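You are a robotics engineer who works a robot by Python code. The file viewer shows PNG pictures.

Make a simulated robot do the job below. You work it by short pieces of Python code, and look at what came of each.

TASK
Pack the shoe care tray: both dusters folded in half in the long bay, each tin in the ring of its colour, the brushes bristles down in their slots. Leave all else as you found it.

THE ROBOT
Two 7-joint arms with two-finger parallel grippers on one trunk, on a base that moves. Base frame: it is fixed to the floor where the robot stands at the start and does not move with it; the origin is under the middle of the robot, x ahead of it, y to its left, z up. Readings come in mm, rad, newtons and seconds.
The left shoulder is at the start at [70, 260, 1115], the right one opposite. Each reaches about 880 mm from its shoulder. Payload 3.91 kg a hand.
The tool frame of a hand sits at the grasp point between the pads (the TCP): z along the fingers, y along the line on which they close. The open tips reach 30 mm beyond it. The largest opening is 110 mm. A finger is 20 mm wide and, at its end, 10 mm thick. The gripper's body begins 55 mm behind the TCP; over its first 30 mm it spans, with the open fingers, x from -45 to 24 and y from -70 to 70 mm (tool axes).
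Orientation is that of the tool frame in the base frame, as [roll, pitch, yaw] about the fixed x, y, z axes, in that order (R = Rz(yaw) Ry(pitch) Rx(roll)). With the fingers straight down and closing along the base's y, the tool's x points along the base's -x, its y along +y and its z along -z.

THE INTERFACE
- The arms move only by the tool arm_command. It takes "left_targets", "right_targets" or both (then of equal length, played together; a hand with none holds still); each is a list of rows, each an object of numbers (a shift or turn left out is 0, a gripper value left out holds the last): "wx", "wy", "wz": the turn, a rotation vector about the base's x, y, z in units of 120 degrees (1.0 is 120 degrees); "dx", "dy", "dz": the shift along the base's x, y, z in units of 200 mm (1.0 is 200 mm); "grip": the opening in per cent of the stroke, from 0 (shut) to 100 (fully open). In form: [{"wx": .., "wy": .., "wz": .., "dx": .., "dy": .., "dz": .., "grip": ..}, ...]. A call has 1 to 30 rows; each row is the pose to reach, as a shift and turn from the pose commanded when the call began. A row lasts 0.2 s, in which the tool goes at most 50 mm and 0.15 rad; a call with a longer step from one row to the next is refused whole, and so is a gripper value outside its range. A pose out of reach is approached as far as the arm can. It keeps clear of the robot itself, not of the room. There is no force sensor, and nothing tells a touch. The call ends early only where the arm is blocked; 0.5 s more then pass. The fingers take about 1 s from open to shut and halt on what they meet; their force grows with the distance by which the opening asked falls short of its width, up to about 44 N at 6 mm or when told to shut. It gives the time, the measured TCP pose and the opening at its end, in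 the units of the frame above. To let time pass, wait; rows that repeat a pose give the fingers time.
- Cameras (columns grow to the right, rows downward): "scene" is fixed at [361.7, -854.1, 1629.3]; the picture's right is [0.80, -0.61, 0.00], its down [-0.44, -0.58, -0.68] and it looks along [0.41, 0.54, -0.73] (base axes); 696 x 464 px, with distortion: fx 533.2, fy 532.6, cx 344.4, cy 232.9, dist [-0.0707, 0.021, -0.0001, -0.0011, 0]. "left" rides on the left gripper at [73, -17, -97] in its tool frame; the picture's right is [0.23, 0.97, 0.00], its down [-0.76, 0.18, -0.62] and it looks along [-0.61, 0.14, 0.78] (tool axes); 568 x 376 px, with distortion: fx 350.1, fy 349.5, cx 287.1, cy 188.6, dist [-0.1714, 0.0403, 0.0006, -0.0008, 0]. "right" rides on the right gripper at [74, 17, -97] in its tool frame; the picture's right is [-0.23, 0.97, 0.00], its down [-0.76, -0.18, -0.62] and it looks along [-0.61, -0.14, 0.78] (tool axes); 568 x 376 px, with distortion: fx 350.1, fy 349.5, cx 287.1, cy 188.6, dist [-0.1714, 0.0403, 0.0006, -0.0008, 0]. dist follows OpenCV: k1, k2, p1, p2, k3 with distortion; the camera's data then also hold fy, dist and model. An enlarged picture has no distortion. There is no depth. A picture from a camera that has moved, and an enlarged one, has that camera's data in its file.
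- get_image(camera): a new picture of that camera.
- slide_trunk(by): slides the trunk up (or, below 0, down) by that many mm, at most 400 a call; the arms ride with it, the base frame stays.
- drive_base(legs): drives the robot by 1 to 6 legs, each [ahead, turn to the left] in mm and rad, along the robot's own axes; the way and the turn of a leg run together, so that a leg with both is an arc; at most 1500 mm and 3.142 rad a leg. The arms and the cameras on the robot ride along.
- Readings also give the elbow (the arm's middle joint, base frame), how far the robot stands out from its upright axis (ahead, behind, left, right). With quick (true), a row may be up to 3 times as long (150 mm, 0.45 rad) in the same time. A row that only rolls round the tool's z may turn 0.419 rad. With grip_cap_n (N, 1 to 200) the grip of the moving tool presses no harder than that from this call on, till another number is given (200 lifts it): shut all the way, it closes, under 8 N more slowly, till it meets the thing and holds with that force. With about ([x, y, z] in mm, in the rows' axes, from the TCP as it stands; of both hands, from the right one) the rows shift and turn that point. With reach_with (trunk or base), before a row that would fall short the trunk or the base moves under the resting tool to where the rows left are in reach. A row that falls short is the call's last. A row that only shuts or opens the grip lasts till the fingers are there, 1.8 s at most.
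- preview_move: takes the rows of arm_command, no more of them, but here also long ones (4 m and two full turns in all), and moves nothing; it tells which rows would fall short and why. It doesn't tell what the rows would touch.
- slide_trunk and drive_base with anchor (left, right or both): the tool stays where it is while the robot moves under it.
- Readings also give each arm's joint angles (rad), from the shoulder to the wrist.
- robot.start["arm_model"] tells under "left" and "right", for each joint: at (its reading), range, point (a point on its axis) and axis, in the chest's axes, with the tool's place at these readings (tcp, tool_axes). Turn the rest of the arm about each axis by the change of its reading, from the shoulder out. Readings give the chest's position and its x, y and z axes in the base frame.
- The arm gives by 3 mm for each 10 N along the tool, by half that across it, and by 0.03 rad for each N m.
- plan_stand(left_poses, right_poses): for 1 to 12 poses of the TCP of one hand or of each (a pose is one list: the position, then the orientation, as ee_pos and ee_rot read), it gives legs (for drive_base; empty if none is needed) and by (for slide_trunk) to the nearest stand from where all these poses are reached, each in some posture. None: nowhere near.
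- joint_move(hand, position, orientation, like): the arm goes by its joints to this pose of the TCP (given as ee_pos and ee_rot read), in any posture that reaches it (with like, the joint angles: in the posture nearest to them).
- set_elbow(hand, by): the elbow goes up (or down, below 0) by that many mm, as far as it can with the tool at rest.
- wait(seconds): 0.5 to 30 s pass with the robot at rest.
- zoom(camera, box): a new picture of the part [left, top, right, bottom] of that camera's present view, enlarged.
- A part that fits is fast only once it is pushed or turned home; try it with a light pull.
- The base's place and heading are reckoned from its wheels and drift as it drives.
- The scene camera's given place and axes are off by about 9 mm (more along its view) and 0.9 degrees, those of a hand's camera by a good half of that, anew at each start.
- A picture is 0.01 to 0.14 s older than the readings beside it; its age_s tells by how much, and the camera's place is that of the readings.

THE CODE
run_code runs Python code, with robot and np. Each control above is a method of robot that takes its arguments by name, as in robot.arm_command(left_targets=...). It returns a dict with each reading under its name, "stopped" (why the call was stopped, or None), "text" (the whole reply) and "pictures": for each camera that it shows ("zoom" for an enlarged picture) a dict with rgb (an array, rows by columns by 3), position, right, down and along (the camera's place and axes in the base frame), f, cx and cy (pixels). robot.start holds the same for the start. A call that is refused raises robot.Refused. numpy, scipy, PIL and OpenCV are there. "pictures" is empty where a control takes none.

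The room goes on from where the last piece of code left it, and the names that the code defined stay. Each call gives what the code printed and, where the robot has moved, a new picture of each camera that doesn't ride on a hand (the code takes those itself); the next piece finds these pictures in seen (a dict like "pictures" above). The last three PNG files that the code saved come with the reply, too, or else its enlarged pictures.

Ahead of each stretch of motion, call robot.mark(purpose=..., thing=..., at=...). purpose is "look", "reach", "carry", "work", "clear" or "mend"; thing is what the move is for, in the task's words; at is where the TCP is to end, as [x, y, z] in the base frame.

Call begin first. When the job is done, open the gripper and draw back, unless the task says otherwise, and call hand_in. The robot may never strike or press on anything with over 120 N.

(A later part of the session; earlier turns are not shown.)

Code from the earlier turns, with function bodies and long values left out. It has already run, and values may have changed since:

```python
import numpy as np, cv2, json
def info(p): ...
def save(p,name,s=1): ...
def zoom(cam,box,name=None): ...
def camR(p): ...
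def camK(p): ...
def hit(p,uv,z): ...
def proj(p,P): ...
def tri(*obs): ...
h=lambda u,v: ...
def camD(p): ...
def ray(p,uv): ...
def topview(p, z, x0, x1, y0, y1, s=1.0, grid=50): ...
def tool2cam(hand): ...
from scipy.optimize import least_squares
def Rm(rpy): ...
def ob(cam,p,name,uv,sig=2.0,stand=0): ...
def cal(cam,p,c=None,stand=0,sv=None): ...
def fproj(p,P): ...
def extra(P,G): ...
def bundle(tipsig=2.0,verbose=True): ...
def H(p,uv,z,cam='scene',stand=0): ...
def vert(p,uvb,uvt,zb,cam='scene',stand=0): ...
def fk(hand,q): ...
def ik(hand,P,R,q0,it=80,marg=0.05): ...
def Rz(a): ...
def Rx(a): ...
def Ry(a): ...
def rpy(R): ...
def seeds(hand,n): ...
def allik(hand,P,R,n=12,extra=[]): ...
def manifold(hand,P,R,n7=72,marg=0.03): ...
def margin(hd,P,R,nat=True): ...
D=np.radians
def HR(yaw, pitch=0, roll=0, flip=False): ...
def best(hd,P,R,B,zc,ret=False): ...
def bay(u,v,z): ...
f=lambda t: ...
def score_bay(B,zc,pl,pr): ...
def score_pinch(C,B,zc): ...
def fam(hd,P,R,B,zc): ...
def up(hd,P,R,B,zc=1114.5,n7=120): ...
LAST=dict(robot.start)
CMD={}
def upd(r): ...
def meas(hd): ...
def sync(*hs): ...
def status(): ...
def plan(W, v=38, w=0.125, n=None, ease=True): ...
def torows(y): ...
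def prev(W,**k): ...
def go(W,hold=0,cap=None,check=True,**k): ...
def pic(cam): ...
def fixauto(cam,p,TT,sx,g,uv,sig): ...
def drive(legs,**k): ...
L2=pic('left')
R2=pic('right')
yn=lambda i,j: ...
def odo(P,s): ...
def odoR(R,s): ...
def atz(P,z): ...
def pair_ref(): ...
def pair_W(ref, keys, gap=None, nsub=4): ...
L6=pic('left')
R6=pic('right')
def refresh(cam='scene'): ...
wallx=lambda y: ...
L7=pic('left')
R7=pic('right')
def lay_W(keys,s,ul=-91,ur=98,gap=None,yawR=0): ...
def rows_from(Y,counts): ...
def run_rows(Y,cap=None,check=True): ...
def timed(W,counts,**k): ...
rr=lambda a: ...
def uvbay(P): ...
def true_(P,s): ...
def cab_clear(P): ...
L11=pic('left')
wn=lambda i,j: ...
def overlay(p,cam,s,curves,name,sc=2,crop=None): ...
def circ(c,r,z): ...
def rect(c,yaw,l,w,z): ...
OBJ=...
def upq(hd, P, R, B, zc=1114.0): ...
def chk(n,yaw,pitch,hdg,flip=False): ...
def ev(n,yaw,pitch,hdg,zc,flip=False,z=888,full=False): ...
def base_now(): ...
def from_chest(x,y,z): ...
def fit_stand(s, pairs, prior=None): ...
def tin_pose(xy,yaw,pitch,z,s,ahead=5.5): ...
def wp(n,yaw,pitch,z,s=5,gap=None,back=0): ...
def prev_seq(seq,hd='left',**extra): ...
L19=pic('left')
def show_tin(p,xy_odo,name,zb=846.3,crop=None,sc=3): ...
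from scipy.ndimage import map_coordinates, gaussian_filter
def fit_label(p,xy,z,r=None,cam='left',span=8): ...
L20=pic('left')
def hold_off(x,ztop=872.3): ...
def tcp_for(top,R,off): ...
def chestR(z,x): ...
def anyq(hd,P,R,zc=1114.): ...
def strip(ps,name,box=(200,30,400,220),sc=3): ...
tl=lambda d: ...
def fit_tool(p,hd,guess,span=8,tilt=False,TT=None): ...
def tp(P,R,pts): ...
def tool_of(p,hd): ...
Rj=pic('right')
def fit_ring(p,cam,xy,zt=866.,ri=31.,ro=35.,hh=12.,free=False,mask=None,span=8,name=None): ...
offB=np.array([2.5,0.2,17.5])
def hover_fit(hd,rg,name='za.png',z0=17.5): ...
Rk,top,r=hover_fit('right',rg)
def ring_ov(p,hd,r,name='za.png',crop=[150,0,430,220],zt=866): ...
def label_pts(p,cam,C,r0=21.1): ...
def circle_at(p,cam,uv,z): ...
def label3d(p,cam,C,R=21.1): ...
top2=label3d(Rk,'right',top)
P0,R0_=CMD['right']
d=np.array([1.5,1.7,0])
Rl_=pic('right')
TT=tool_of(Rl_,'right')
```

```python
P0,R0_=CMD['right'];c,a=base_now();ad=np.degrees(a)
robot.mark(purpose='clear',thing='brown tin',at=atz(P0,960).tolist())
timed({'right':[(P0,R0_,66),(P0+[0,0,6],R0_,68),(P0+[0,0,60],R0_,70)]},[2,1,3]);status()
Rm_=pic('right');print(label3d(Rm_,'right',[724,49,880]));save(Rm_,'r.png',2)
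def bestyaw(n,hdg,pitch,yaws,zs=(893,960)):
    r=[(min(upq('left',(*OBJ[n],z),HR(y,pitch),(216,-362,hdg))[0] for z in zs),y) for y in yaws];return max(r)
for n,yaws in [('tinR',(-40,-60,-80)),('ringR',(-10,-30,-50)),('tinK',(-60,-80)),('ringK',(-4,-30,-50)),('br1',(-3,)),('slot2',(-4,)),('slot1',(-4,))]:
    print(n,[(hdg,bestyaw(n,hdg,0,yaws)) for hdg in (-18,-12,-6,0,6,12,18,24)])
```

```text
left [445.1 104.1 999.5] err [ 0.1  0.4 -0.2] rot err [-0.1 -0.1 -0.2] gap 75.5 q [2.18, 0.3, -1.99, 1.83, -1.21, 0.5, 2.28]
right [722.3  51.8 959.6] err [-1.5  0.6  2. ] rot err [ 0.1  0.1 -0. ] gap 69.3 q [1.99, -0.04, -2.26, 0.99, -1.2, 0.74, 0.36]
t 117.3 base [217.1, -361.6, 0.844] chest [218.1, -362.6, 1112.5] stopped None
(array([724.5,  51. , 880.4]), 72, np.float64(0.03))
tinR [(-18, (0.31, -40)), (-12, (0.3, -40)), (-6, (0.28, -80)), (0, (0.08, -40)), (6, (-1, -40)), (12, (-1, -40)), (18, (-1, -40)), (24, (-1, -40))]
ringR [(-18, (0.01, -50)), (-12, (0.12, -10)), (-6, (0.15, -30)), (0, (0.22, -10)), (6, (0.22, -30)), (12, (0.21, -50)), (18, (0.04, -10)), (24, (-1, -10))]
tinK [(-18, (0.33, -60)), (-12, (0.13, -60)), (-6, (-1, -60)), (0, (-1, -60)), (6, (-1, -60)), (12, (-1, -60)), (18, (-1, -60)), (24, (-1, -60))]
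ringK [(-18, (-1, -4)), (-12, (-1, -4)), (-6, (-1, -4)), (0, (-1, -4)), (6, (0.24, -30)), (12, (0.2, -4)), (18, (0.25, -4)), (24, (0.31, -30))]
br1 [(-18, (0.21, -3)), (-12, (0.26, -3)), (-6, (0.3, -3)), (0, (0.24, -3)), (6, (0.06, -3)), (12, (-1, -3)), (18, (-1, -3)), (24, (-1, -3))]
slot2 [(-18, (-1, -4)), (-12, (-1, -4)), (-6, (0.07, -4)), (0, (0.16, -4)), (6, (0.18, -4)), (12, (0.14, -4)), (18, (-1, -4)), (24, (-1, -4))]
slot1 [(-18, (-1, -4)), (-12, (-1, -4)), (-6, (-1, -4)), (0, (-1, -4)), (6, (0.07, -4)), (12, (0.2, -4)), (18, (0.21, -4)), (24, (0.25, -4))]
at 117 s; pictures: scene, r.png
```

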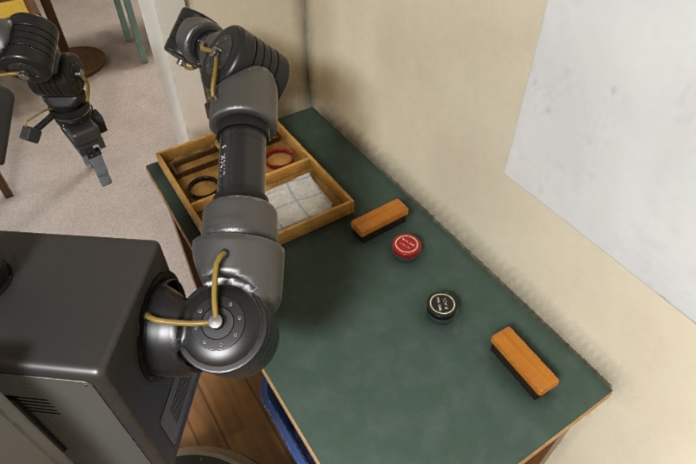

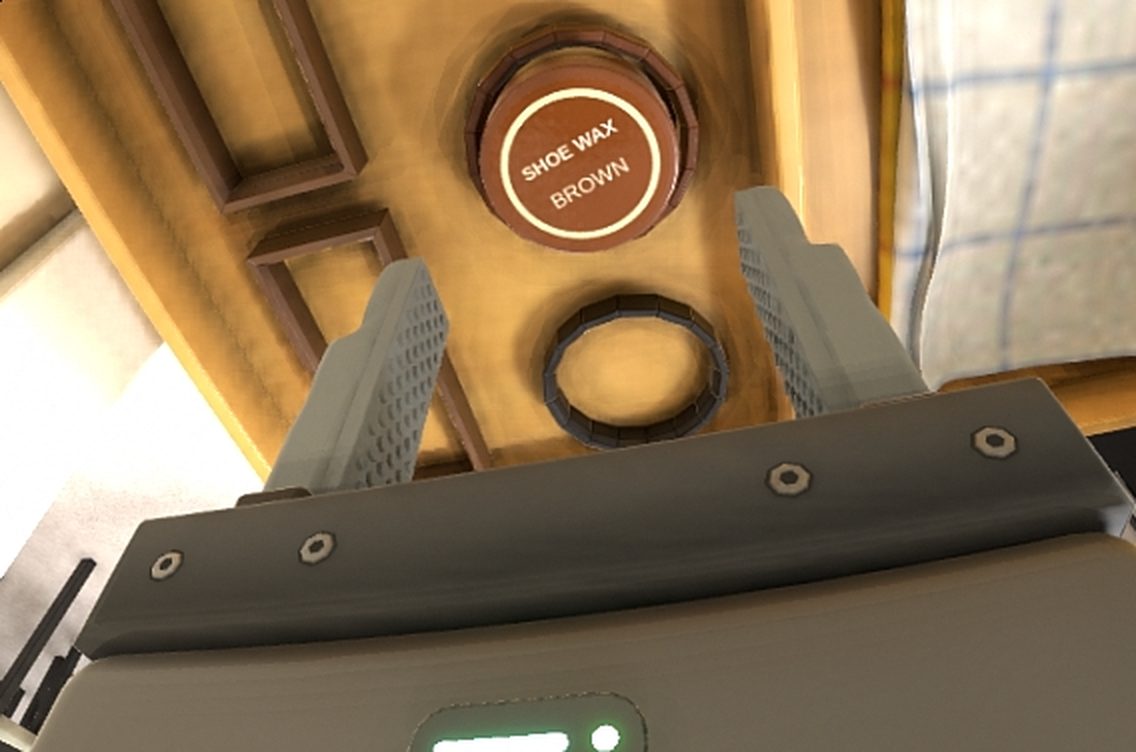

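```python
sync();c,a=base_now();ad=np.degrees(a)
robot.mark(purpose='reach',thing='black tin',at=[825,-494,891])
go({'left':[(from_chest(520,130,995),HR(ad-44),78),(from_chest(545,110,980),HR(ad-43),78)],'right':[(from_chest(540,-135,1000),HR(ad-66,flip=True),70),(from_chest(425,-140,1010),HR(ad-85,flip=True),70)]});status()
drive([[0,float(D(-17)-LAST['robot x, y, heading'][2])]]);status()
L24=pic('left');save(L24,'l.png',2)
x,s_=fit_label(L24,OBJ['tinK'],872.3,span=14);print(x,s_)
```

```text
left [497.  118.6 980.3] err [-1.   0.8  0.3] rot err [ 0.1 -0.2  0. ] gap 78.1 q [2.11, 0.18, -2.04, 1.6, -1.2, 0.52, 2.21]
right [ 607.2 -137.4 1009.5] err [ 2.1  0.6 -0.5] rot err [-0.3 -0.5  0. ] gap 69.3 q [2.24, 0.37, -1.89, 2.12, -1.19, 0.49, 1.65]
t 120.1 base [217.1, -361.6, 0.844] chest [217.7, -362.8, 1112.6] stopped None
left [ 770.3 -416.4  980.1] err [0. 0. 0.] rot err [0. 0. 0.] gap 78.1 q [2.11, 0.18, -2.04, 1.6, -1.2, 0.52, 2.21]
right [ 584.5 -622.6 1010.6] err [0. 0. 0.] rot err [0. 0. 0.] gap 69.3 q [2.24, 0.37, -1.89, 2.12, -1.2, 0.49, 1.66]
t 123.7 base [216.8, -361.4, -0.288] chest [216.5, -362.8, 1113.7] stopped None
[ 825.4 -491.8   21. ] 102.1
at 124 s; pictures: scene, l.png
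```

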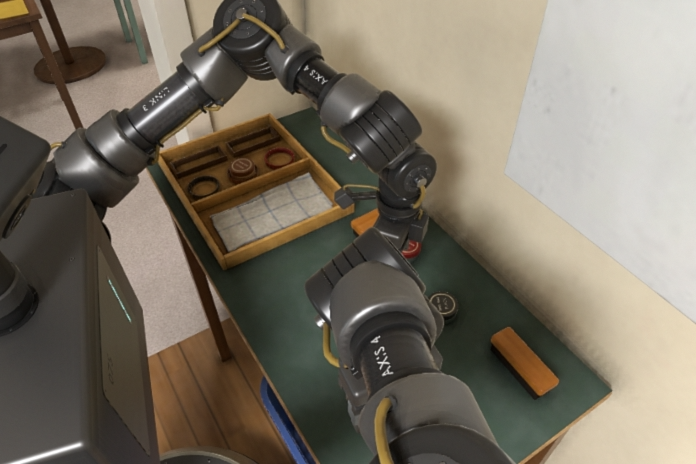

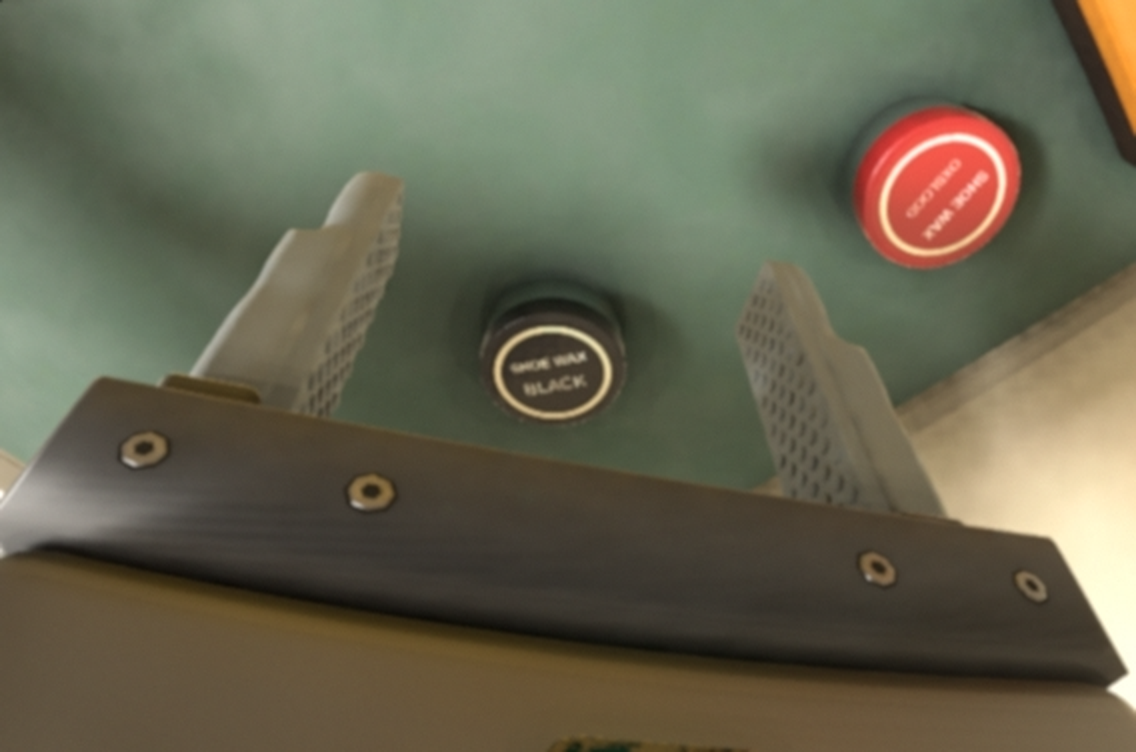

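```python
sync('left');Rv=HR(-60);lat=Rz(D(-60))@[0,1,0];G=atz(x,889.3)+1.2*lat;P0=CMD['left'][0]
timed({'left':[(atz(P0*0.55+G*0.45,936),Rv,78),(atz(G,914)+(P0-G)*[.04,.04,0],Rv,78),(G,Rv,74),(G,Rv,0),(G,Rv,0)]},[3,3,3,2,2]);status()
L25=pic('left');TT=tool_of(L25,'left');C=label3d(L25,'left',atz(x,872.3));offK=TT[1].T@(C[0]-TT[0]);print(C,offK);strip([L25],'za.png',box=(170,20,410,220),sc=3)
```

```text
left [ 826.1 -490.3  889.1] err [-0.3  0.9 -0.2] rot err [-0.1 -0.2  0.1] gap 54.1 q [1.88, -0.08, -2.18, 1.09, -1.14, 0.56, 2.02]
right [ 584.6 -622.3 1010.6] err [0.1 0.3 0. ] rot err [0. 0. 0.] gap 69.3 q [2.24, 0.37, -1.89, 2.12, -1.2, 0.49, 1.66]
t 127.8 base [216.8, -361.4, -0.288] chest [216.5, -362.6, 1113.7] stopped None
(array([ 824.9, -493.1,  871.7]), 72, np.float64(0.03)) [-1.  -1.  17.6]
at 128 s; pictures: scene, za.png
```

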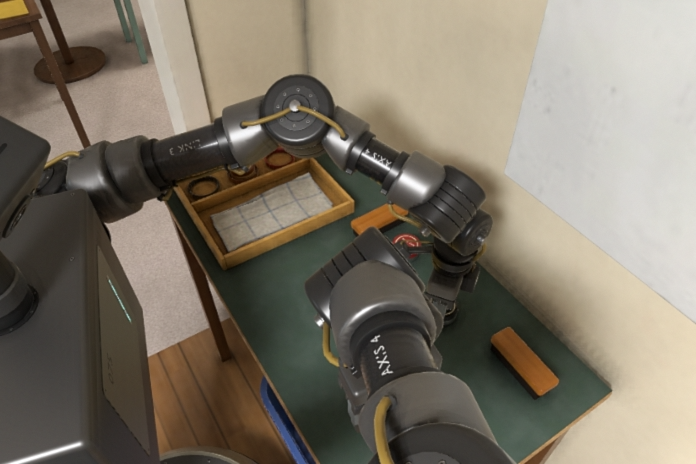

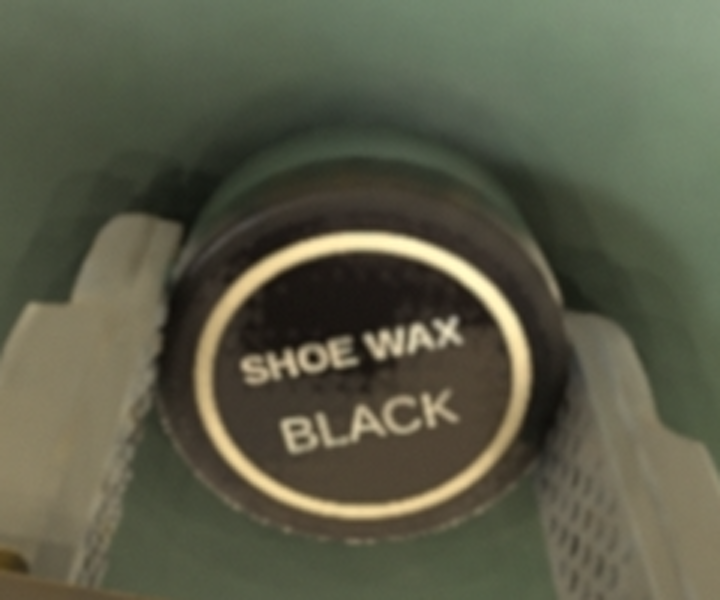

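```python
sync('left');c,a=base_now();ad=np.degrees(a);P0=CMD['left'][0];HK=14
ck=Rz(D(-HK))@(np.array([630.5,55,0])-c);print(ck)
robot.mark(purpose='carry',thing='black tin',at=[630,55,899])
W={'left':[(P0+[-3,3,25],Rv,None),(atz(P0+[-35,65,0],950),Rv,None),(from_chest(ck[0],ck[1],965),HR(ad-40),None)]}
prev_seq(W['left']+[(from_chest(ck[0],ck[1],899),HR(ad-40),None)])
go(W,v=27);status();assert 50<LAST['left_finger_gap']<58
drive([[0,float(D(HK)-LAST['robot x, y, heading'][2])]]);status()
def held(p,hd,off):
    TT=tool_of(p,hd);C=label3d(p,hd,TT[0]+TT[1]@off);o=TT[1].T@(C[0]-TT[0]);print('top',C,'in tool',o);return C[0],o
L26=pic('left');top,o=held(L26,'left',offK);r,s_=fit_ring(L26,'left',(630.5,55),ri=31,ro=34,span=12);print(r,s_);ring_ov(L26,'left',r)
```

```text
[502.7 305.    0. ]
every row is in reach
left [ 785.  -212.9  964.9] err [-0.2  0.  -0.1] rot err [-0.   0.4 -0.4] gap 54.1 q [2.2, 0.66, -2.17, 1.9, -1.24, 0.4, 2.03]
right [ 584.7 -622.2 1010.6] err [0.2 0.4 0. ] rot err [0. 0. 0.] gap 69.3 q [2.24, 0.37, -1.89, 2.12, -1.2, 0.49, 1.66]
t 131.0 base [216.8, -361.4, -0.288] chest [216.6, -362.4, 1113.4] stopped None
left [632.5  52.3 964.8] err [0. 0. 0.] rot err [0. 0. 0.] gap 54.1 q [2.2, 0.66, -2.17, 1.9, -1.25, 0.4, 2.04]
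right [ 666.5 -399.5 1010.1] err [0. 0. 0.] rot err [0. 0. 0.] gap 69.3 q [2.24, 0.37, -1.89, 2.12, -1.2, 0.49, 1.66]
t 133.3 base [219.2, -360.9, 0.234] chest [215.7, -361.7, 1113.5] stopped None
top (array([633.2,  50.2, 946.5]), 72, np.float64(0.04)) in tool [-1.1 -1.  17.9]
[634.8  55.4] 0.121
at 133 s; pictures: scene, za.png
```

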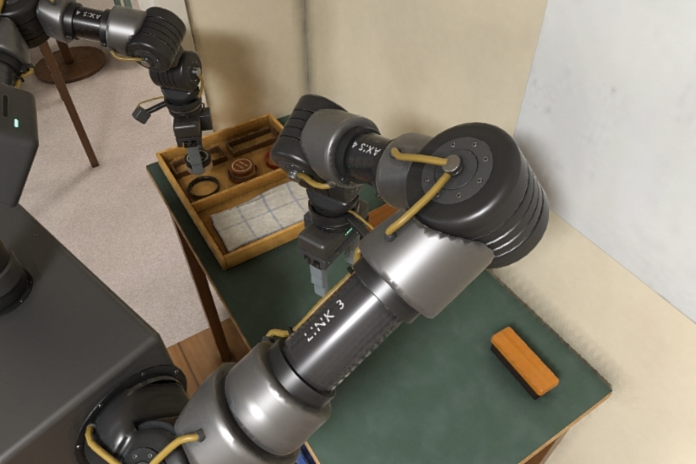

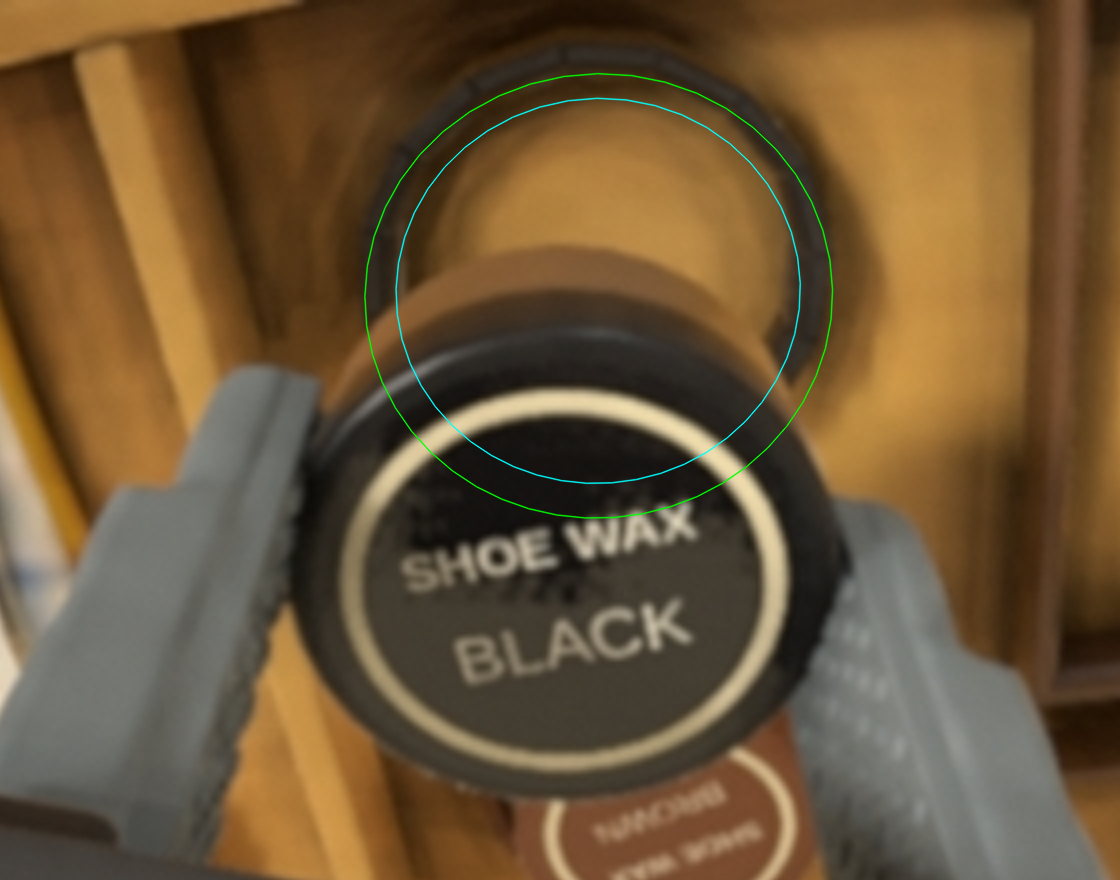

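```python
r=np.array([630.8,55.6]);ring_ov(L26,'left',r,'zb.png')
sync('left');P0,R0_=CMD['left'];d=np.r_[r-top[:2],0];dz=883-top[2];print(d,dz)
timed({'left':[(P0+d+[0,0,dz+22],R0_,None),(P0+d+[0,0,dz],R0_,None)]},[3,4]);status()
L27=pic('left');held(L27,'left',offK);strip([L27],'za.png',box=(170,20,410,220),sc=4)
```

```text
[-2.4  5.4  0. ] -63.45637224490497
left [630.4  58.2 901.9] err [0.3 0.5 0.6] rot err [ 0.1  0.2 -0.1] gap 54.1 q [2.06, 0.68, -2.18, 1.92, -1.18, 0.27, 2.04]
right [ 666.6 -400.  1010. ] err [ 0.1 -0.5 -0.1] rot err [0. 0. 0.] gap 69.3 q [2.24, 0.37, -1.89, 2.12, -1.2, 0.49, 1.66]
t 135.2 base [219.2, -360.9, 0.234] chest [215.9, -362.2, 1113.5] stopped None
top (array([630.4,  54.3, 884.5]), 72, np.float64(0.04)) in tool [-1.1 -0.9 17.9]
at 135 s; pictures: scene, zb.png, za.png
```

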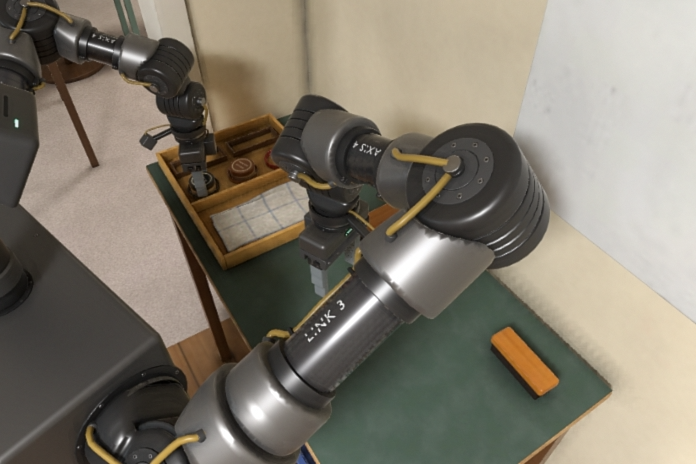

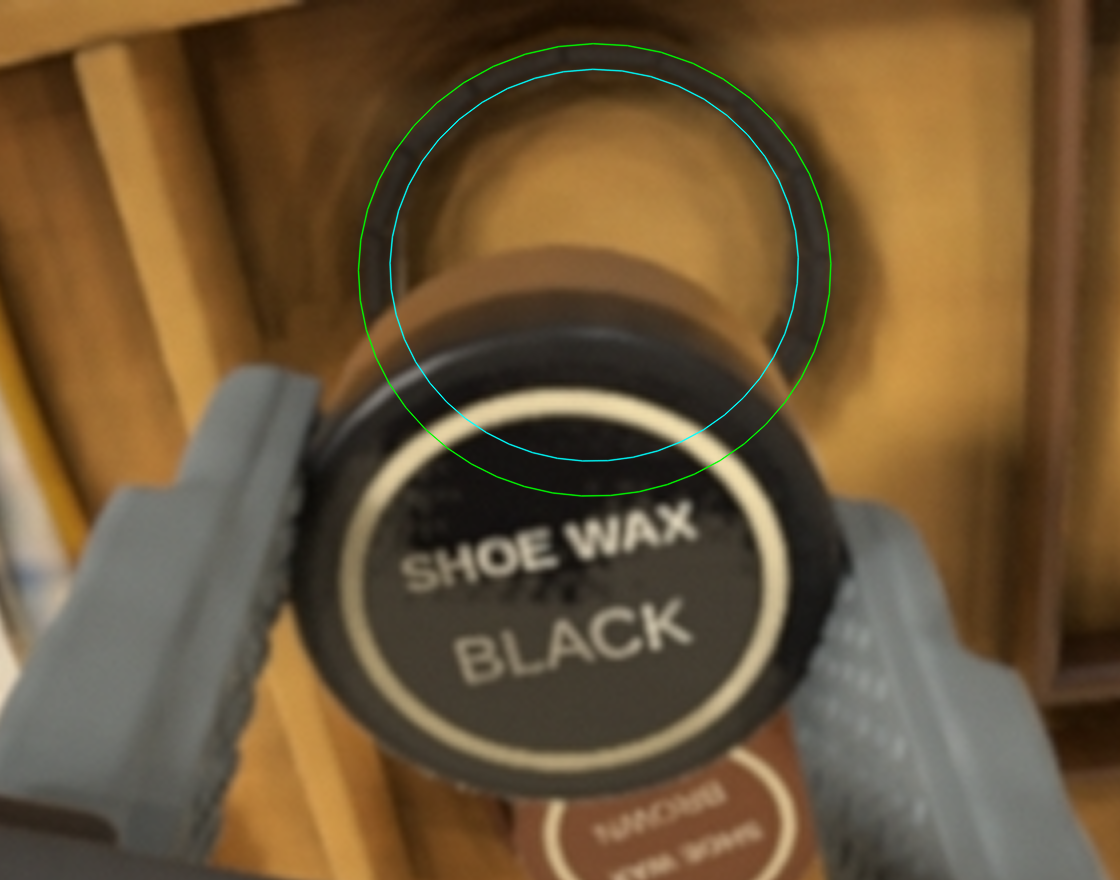

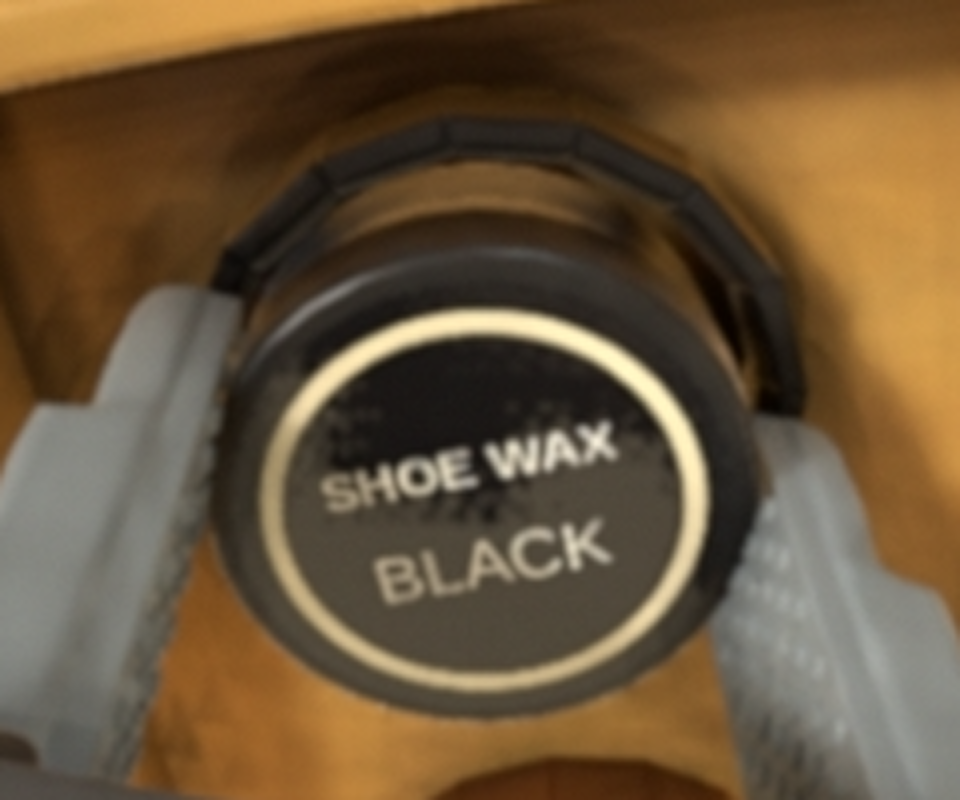

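```python
P0,R0_=CMD['left'];c,a=base_now();ad=np.degrees(a)
robot.mark(purpose='clear',thing='black tin',at=atz(P0,955).tolist())
timed({'left':[(P0+[0,0,-2],R0_,58),(P0+[0,0,-1],R0_,67),(P0+[0,0,50],R0_,70)]},[1,2,3])
L28=pic('left');print(label3d(L28,'left',[630.5,54.5,880]));strip([L28],'zb.png',box=(170,0,410,220),sc=3)
sync('left')
robot.mark(purpose='reach',thing='red tin',at=[867,-349,889])
go({'left':[(from_chest(530,250,966),HR(ad-40),78),(from_chest(600,85,965),HR(ad-38),78)]})
drive([[0,float(D(-3.5)-LAST['robot x, y, heading'][2])]]);status()
L29=pic('left');save(L29,'l.png',2);x,s_=fit_label(L29,OBJ['tinR'],872.3,span=14);print(x,s_)
```

```text
(array([629.3,  55.7, 879.8]), 72, np.float64(0.03))
left [ 820.7 -318.5  966.3] err [0. 0. 0.] rot err [0. 0. 0.] gap 77.9 q [2.03, 0.03, -2.08, 1.25, -1.25, 0.58, 2.1]
right [ 634.4 -530.8 1009.8] err [0. 0. 0.] rot err [0. 0. 0.] gap 69.3 q [2.24, 0.37, -1.89, 2.12, -1.2, 0.49, 1.66]
t 141.4 base [211.8, -362.7, -0.064] chest [216.7, -361.2, 1111.3] stopped None
[ 868.5 -346.1   20.9] 116.5
at 141 s; pictures: scene, zb.png, l.png
```

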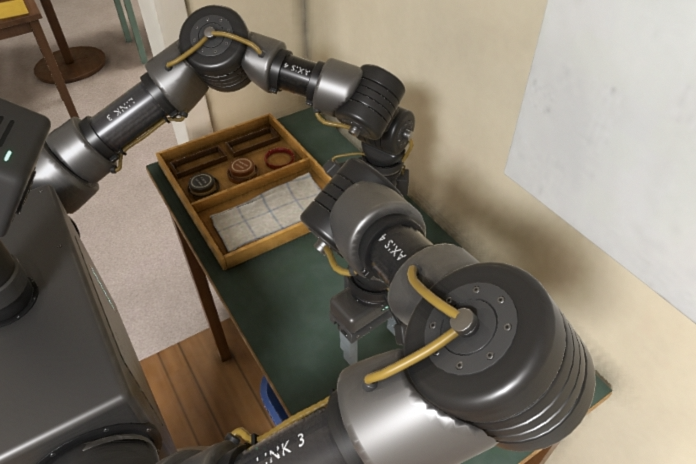

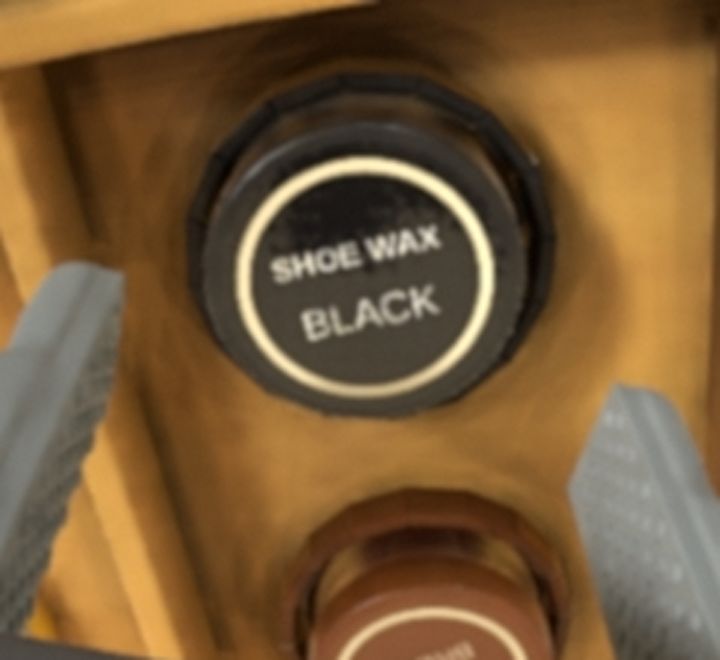

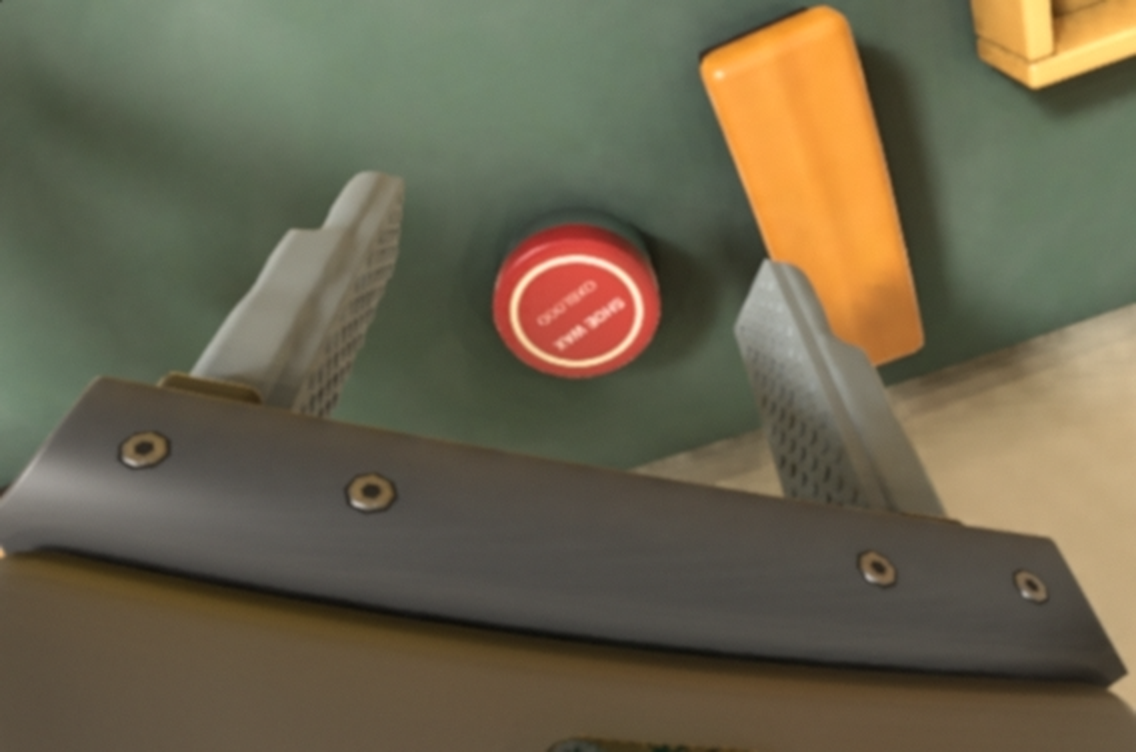

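```python
sync('left');Rv=HR(-41);lat=Rz(D(-41))@[0,1,0];G=atz(x,889.3)+1.2*lat;P0=CMD['left'][0];Rp=HR(-25)
rg=np.array([818,44.,0])
prev_seq([(G,Rv,0),(atz(G,960),Rv,0),(atz(rg,960),Rp,0),(atz(rg,900),Rp,0),(atz(rg,960),Rp,0),(np.array([872,-260,950.]),HR(-3),0),(np.array([872,-260,898.]),HR(-3),0),(np.array([872,-260,960.]),HR(-3),0),(np.array([799,138,960.]),HR(-4),0),(np.array([799,138,905.]),HR(-4),0)])
timed({'left':[(atz(P0*0.45+G*0.55,945),Rv,76),(atz(G,914),Rv,76),(G,Rv,73),(G,Rv,0),(G,Rv,0)]},[2,2,3,2,2]);status()
L30=pic('left');top,offR=held(L30,'left',np.array([0,-1,17.5]))
assert 52<LAST['left_finger_gap']<57 and abs(offR[0])<5 and offR[2]<20
sync('left');P0=CMD['left'][0];Hh=tcp_for(atz(rg,925),Rp,offR)
robot.mark(purpose='carry',thing='red tin',at=atz(Hh,900).tolist())
go({'left':[(P0+[-3,4,45],Rv,None),(atz(P0*0.8+Hh*0.2,965),HR(-38),None),(atz(P0*0.12+Hh*0.88,965),Rp,None),(Hh,Rp,None)]},v=32);status()
L31=pic('left');top,o=held(L31,'left',offR);ring_ov(L31,'left',rg)
```

```text
every row is in reach
left [ 870.1 -344.8  889.4] err [0.8 0.4 0.1] rot err [0.2 0.1 0.2] gap 53.9 q [1.84, -0.16, -2.26, 0.83, -1.18, 0.67, 1.96]
right [ 634.3 -531.3 1009.7] err [-0.1 -0.5 -0.1] rot err [0. 0. 0.] gap 69.3 q [2.24, 0.37, -1.89, 2.12, -1.2, 0.49, 1.66]
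t 144.1 base [211.8, -362.7, -0.064] chest [216.5, -361.7, 1111.3] stopped None
top (array([ 868.9, -347.7,  871.3]), 72, np.float64(0.02)) in tool [-0.8 -1.2 17.5]
left [817.5  45.9 943.4] err [-0.3  0.5  0.9] rot err [-0.1 -0.3 -0.1] gap 53.9 q [2.12, 0.72, -2.33, 1.4, -1.27, 0.46, 1.79]
right [ 634.4 -531.3 1009.7] err [ 0.  -0.5 -0.1] rot err [0. 0. 0.] gap 69.3 q [2.24, 0.37, -1.89, 2.12, -1.2, 0.5, 1.65]
t 147.7 base [211.8, -362.7, -0.064] chest [216.7, -362.6, 1111.4] stopped None
top (array([817.3,  43.7, 926.7]), 72, np.float64(0.05)) in tool [-0.6 -1.2 17.2]
at 148 s; pictures: scene, za.png
```

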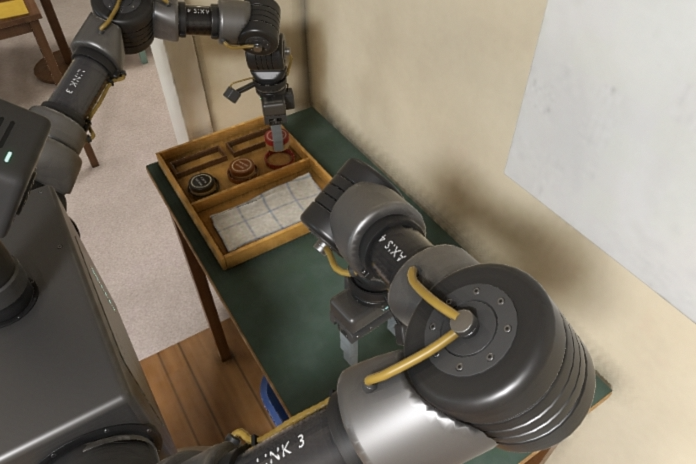

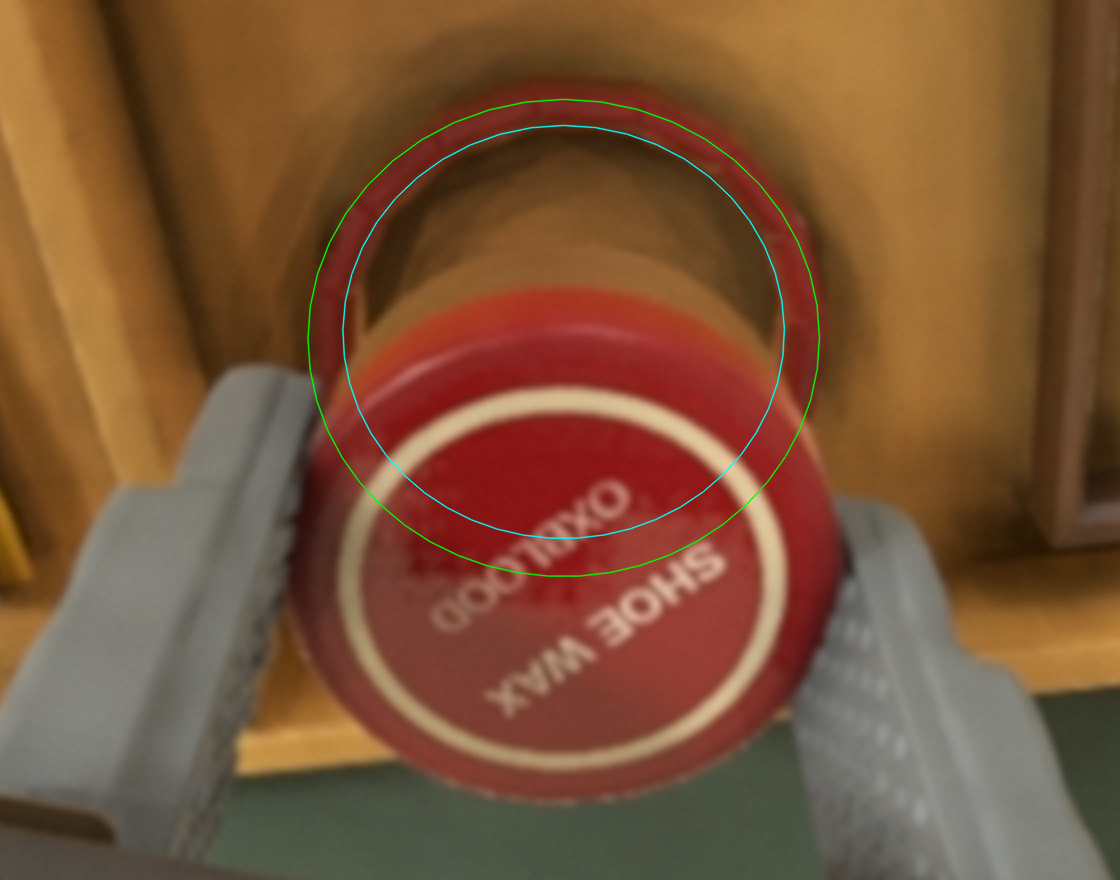

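```python
r=np.array([817.9,44.7]);sync('left');P0,R0_=CMD['left'];d=np.r_[r-top[:2],0];dz=883-top[2]
timed({'left':[(P0+d+[0,0,dz+20],R0_,None),(P0+d+[0,0,dz],R0_,None)]},[2,4]);status()
L32=pic('left');held(L32,'left',offR);strip([L32],'za.png',box=(170,20,410,220),sc=4)
```

```text
left [818.9  46.  899.9] err [ 0.8 -0.9  0.2] rot err [0.  0.1 0. ] gap 53.9 q [2.03, 0.74, -2.31, 1.4, -1.21, 0.4, 1.81]
right [ 634.4 -531.  1009.7] err [ 0.  -0.2 -0.1] rot err [0. 0. 0.] gap 69.3 q [2.24, 0.37, -1.89, 2.12, -1.2, 0.5, 1.65]
t 149.2 base [211.8, -362.7, -0.064] chest [216.8, -362.4, 1111.4] stopped None
top (array([818.1,  42.7, 883.2]), 72, np.float64(0.05)) in tool [-0.7 -1.2 17.3]
at 149 s; pictures: scene, za.png
```

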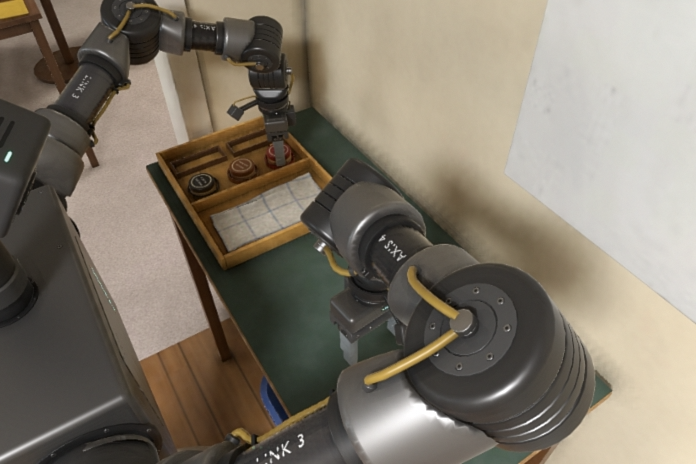

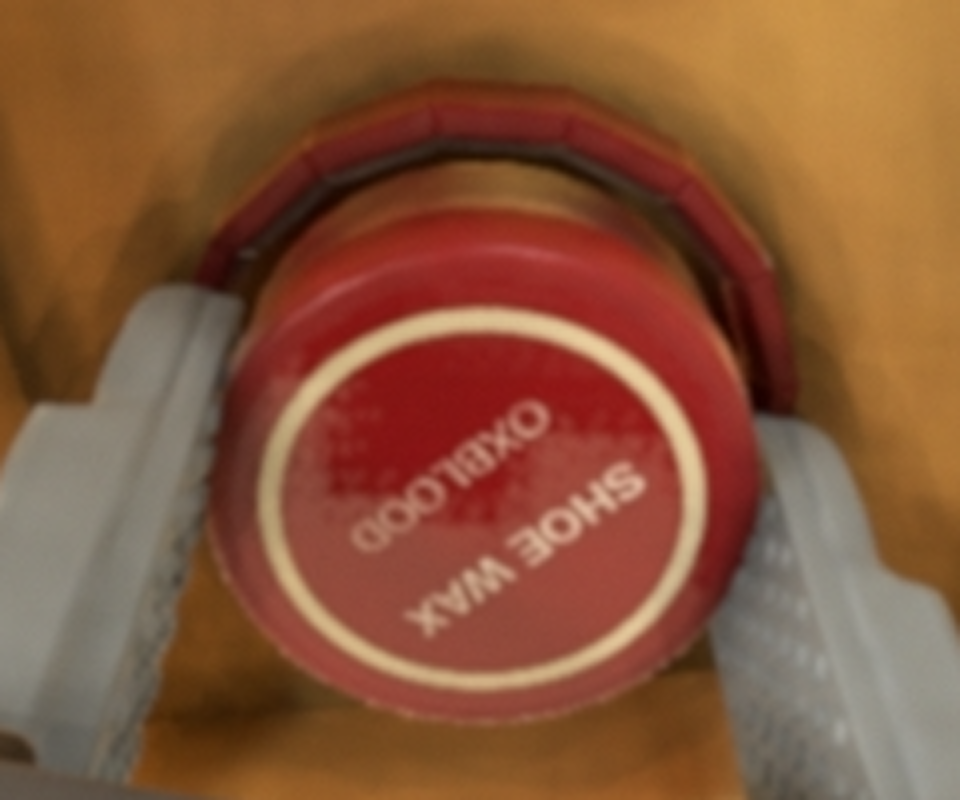

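```python
P0,R0_=CMD['left']
robot.mark(purpose='clear',thing='red tin',at=atz(P0,955).tolist())
timed({'left':[(P0+[0,0,-0.5],R0_,58),(P0+[0,0,0.5],R0_,67),(P0+[0,0,55],R0_,68)]},[1,2,3])
L33=pic('left');print(label3d(L33,'left',[818,44,880]));save(L33,'zb.png',2)
sync('left');b1=np.array([872,-260,0.]);Rb=HR(-3)
robot.mark(purpose='reach',thing='first brush',at=atz(b1,897).tolist())
go({'left':[(atz(b1*0.8+CMD['left'][0]*0.2,960),HR(-7),66),(atz(b1+[-6,0,0],935),Rb,66)]});status()
L34=pic('left')
def brush_ov(p,c_,yaw,zb=846.3,name='za.png',crop=[150,0,430,260],sc=4):
    overlay(p,'left',0,[(rect(c_,yaw,109,33.5,zb),(0,255,0)),(rect(c_,yaw,116,40,zb+31),(0,255,255))],name,sc,crop)
brush_ov(L34,b1,-3)
```

```text
(array([819. ,  45.1, 879.8]), 72, np.float64(0.03))
left [ 865.7 -260.8  934.7] err [-0.3 -0.8 -0.3] rot err [-0.   0.1  0.2] gap 66.5 q [1.94, 0.08, -2.14, 1.07, -1.27, 0.57, 2.56]
right [ 634.4 -531.  1009.8] err [ 0.  -0.2  0. ] rot err [0. 0. 0.] gap 69.3 q [2.24, 0.37, -1.89, 2.12, -1.2, 0.5, 1.65]
t 153.8 base [211.8, -362.7, -0.064] chest [216.7, -362.5, 1111.3] stopped None
at 154 s; pictures: scene, zb.png, za.png
```

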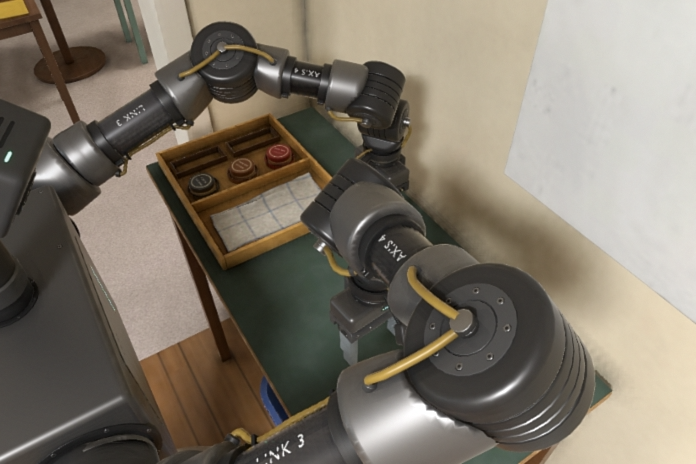

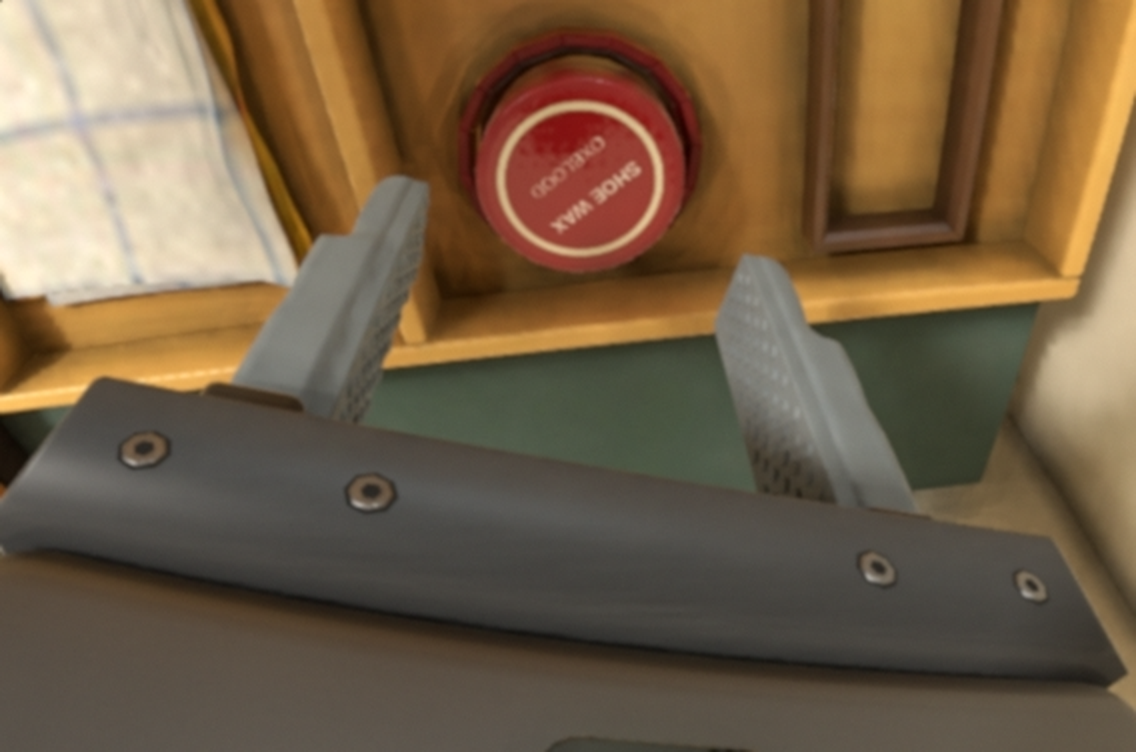

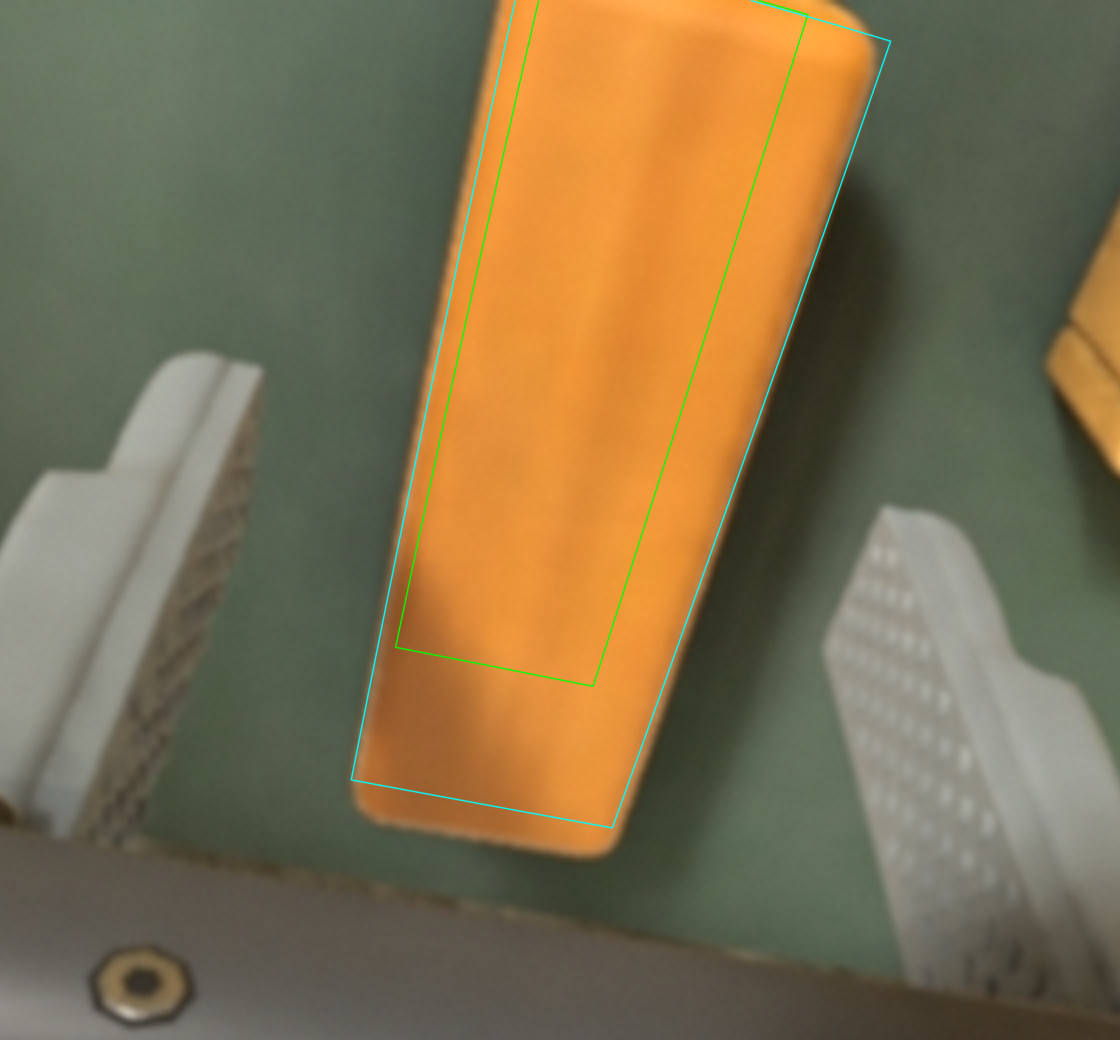

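```python
sph=np.array([[np.cos(t)*np.cos(u),np.sin(t)*np.cos(u),np.sin(u)] for t in np.linspace(0,2*np.pi,16,endpoint=False) for u in np.linspace(-1.4,1.4,7)])
def rbox(x,y,yaw,Lb,Wb,zt,zb,r):
    C=np.array([[a_*(Lb/2-r),b_*(Wb/2-r),z_] for a_ in (1,-1) for b_ in (1,-1) for z_ in (zt-r,zb+r)]);P=(C[:,None]+r*sph[None]).reshape(-1,3)
    return P@Rz(D(yaw)).T+[x,y,0]
def orange_pts(p,cam,s,c_,yaw,zt=883,excl=None,zb=None):
    rgb=p['rgb'].astype(float);k=(rgb[...,0]-rgb[...,1])/(rgb[...,0]+rgb[...,1]+20);sat=(rgb[...,0]-rgb[...,2])/(rgb[...,0]+rgb[...,2]+20)
    m=((k>0.09)&(sat>0.28)&(rgb[...,0]>85)).astype(np.uint8)
    reg=np.zeros_like(m);cv2.fillConvexPoly(reg,cv2.convexHull(fproj(cal(cam,p,stand=s),rbox(*c_[:2],yaw,140,54,zt+3,zt-22,4)).astype(np.float32)).round().astype(np.int32),1)
    m=cv2.morphologyEx(m*reg,cv2.MORPH_OPEN,np.ones((3,3),np.uint8));cs,_=cv2.findContours(m,cv2.RETR_EXTERNAL,cv2.CHAIN_APPROX_NONE);q=max(cs,key=cv2.contourArea)[:,0].astype(float)
    q=q[(q[:,0]>1)&(q[:,1]>1)&(q[:,0]<m.shape[1]-2)&(q[:,1]<m.shape[0]-2)]
    if excl is not None: q=q[~excl(q)]
    return q[::max(1,len(q)//120)]
def sil_res(p,cam,s,q,P):
    hull=cv2.convexHull(fproj(cal(cam,p,stand=s),P).astype(np.float32));return np.array([cv2.pointPolygonTest(hull,(float(u),float(v)),True)-0.5 for u,v in q])
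data=[(R7,'right',1),(R6,'right',1),(L6,'left',1),(L2,'left',1),(L7,'left',1)];data2=[(L29,'left',0),(L34,'left',0)]
Q1=[orange_pts(p,cam,s,(870.5,-263),-3) for p,cam,s in data];Q2=[orange_pts(p,cam,s,b1,-3) for p,cam,s in data2]
def res(x):
    P1=rbox(x[0],x[1],x[2],*x[6:]);P2=rbox(x[3],x[4],x[5],*x[6:])
    return np.concatenate([sil_res(p,cam,s,q,P1) for (p,cam,s),q in zip(data,Q1)]+[sil_res(p,cam,s,q,P2)*0.7 for (p,cam,s),q in zip(data2,Q2)])
def lsq(res,x0):
    x0=np.array(x0,float);jac=lambda x:np.array([(res(x+0.15*e)-res(x-0.15*e))/0.3 for e in np.eye(len(x))]).T
    return least_squares(res,x0,jac=jac,loss='cauchy',f_scale=1.0,max_nfev=30)
so=lsq(res,[870.5,-263,-3,873,-260,-2.5,118,40,883,866,4]);print(so.x,np.median(np.abs(so.fun)))
def box_ov(p,cam,s,P,name,crop=None,sc=3,extra=[]):
    c_=cal(cam,p,stand=s);uv=fproj(c_,P).astype(np.float32);idx=cv2.convexHull(uv,returnPoints=False)[:,0];overlay(p,cam,s,[(P[idx],(0,255,255))]+extra,name,sc,crop)
X=so.x;box_ov(L34,'left',0,rbox(*X[3:6],*X[6:]),'za.png',[150,0,430,260]);box_ov(R7,'right',1,rbox(*X[:3],*X[6:]),'zb.png',[20,105,170,230],5,[(rect(X[:2],X[2],109,33.5,846.3),(0,255,0))])
```

```text
[ 870.4 -264.5   -2.   870.6 -260.3   -1.7  120.7   41.2  886.5  867.9
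    6.4] 0.5671395547172472
at 154 s; pictures: za.png, zb.png
```

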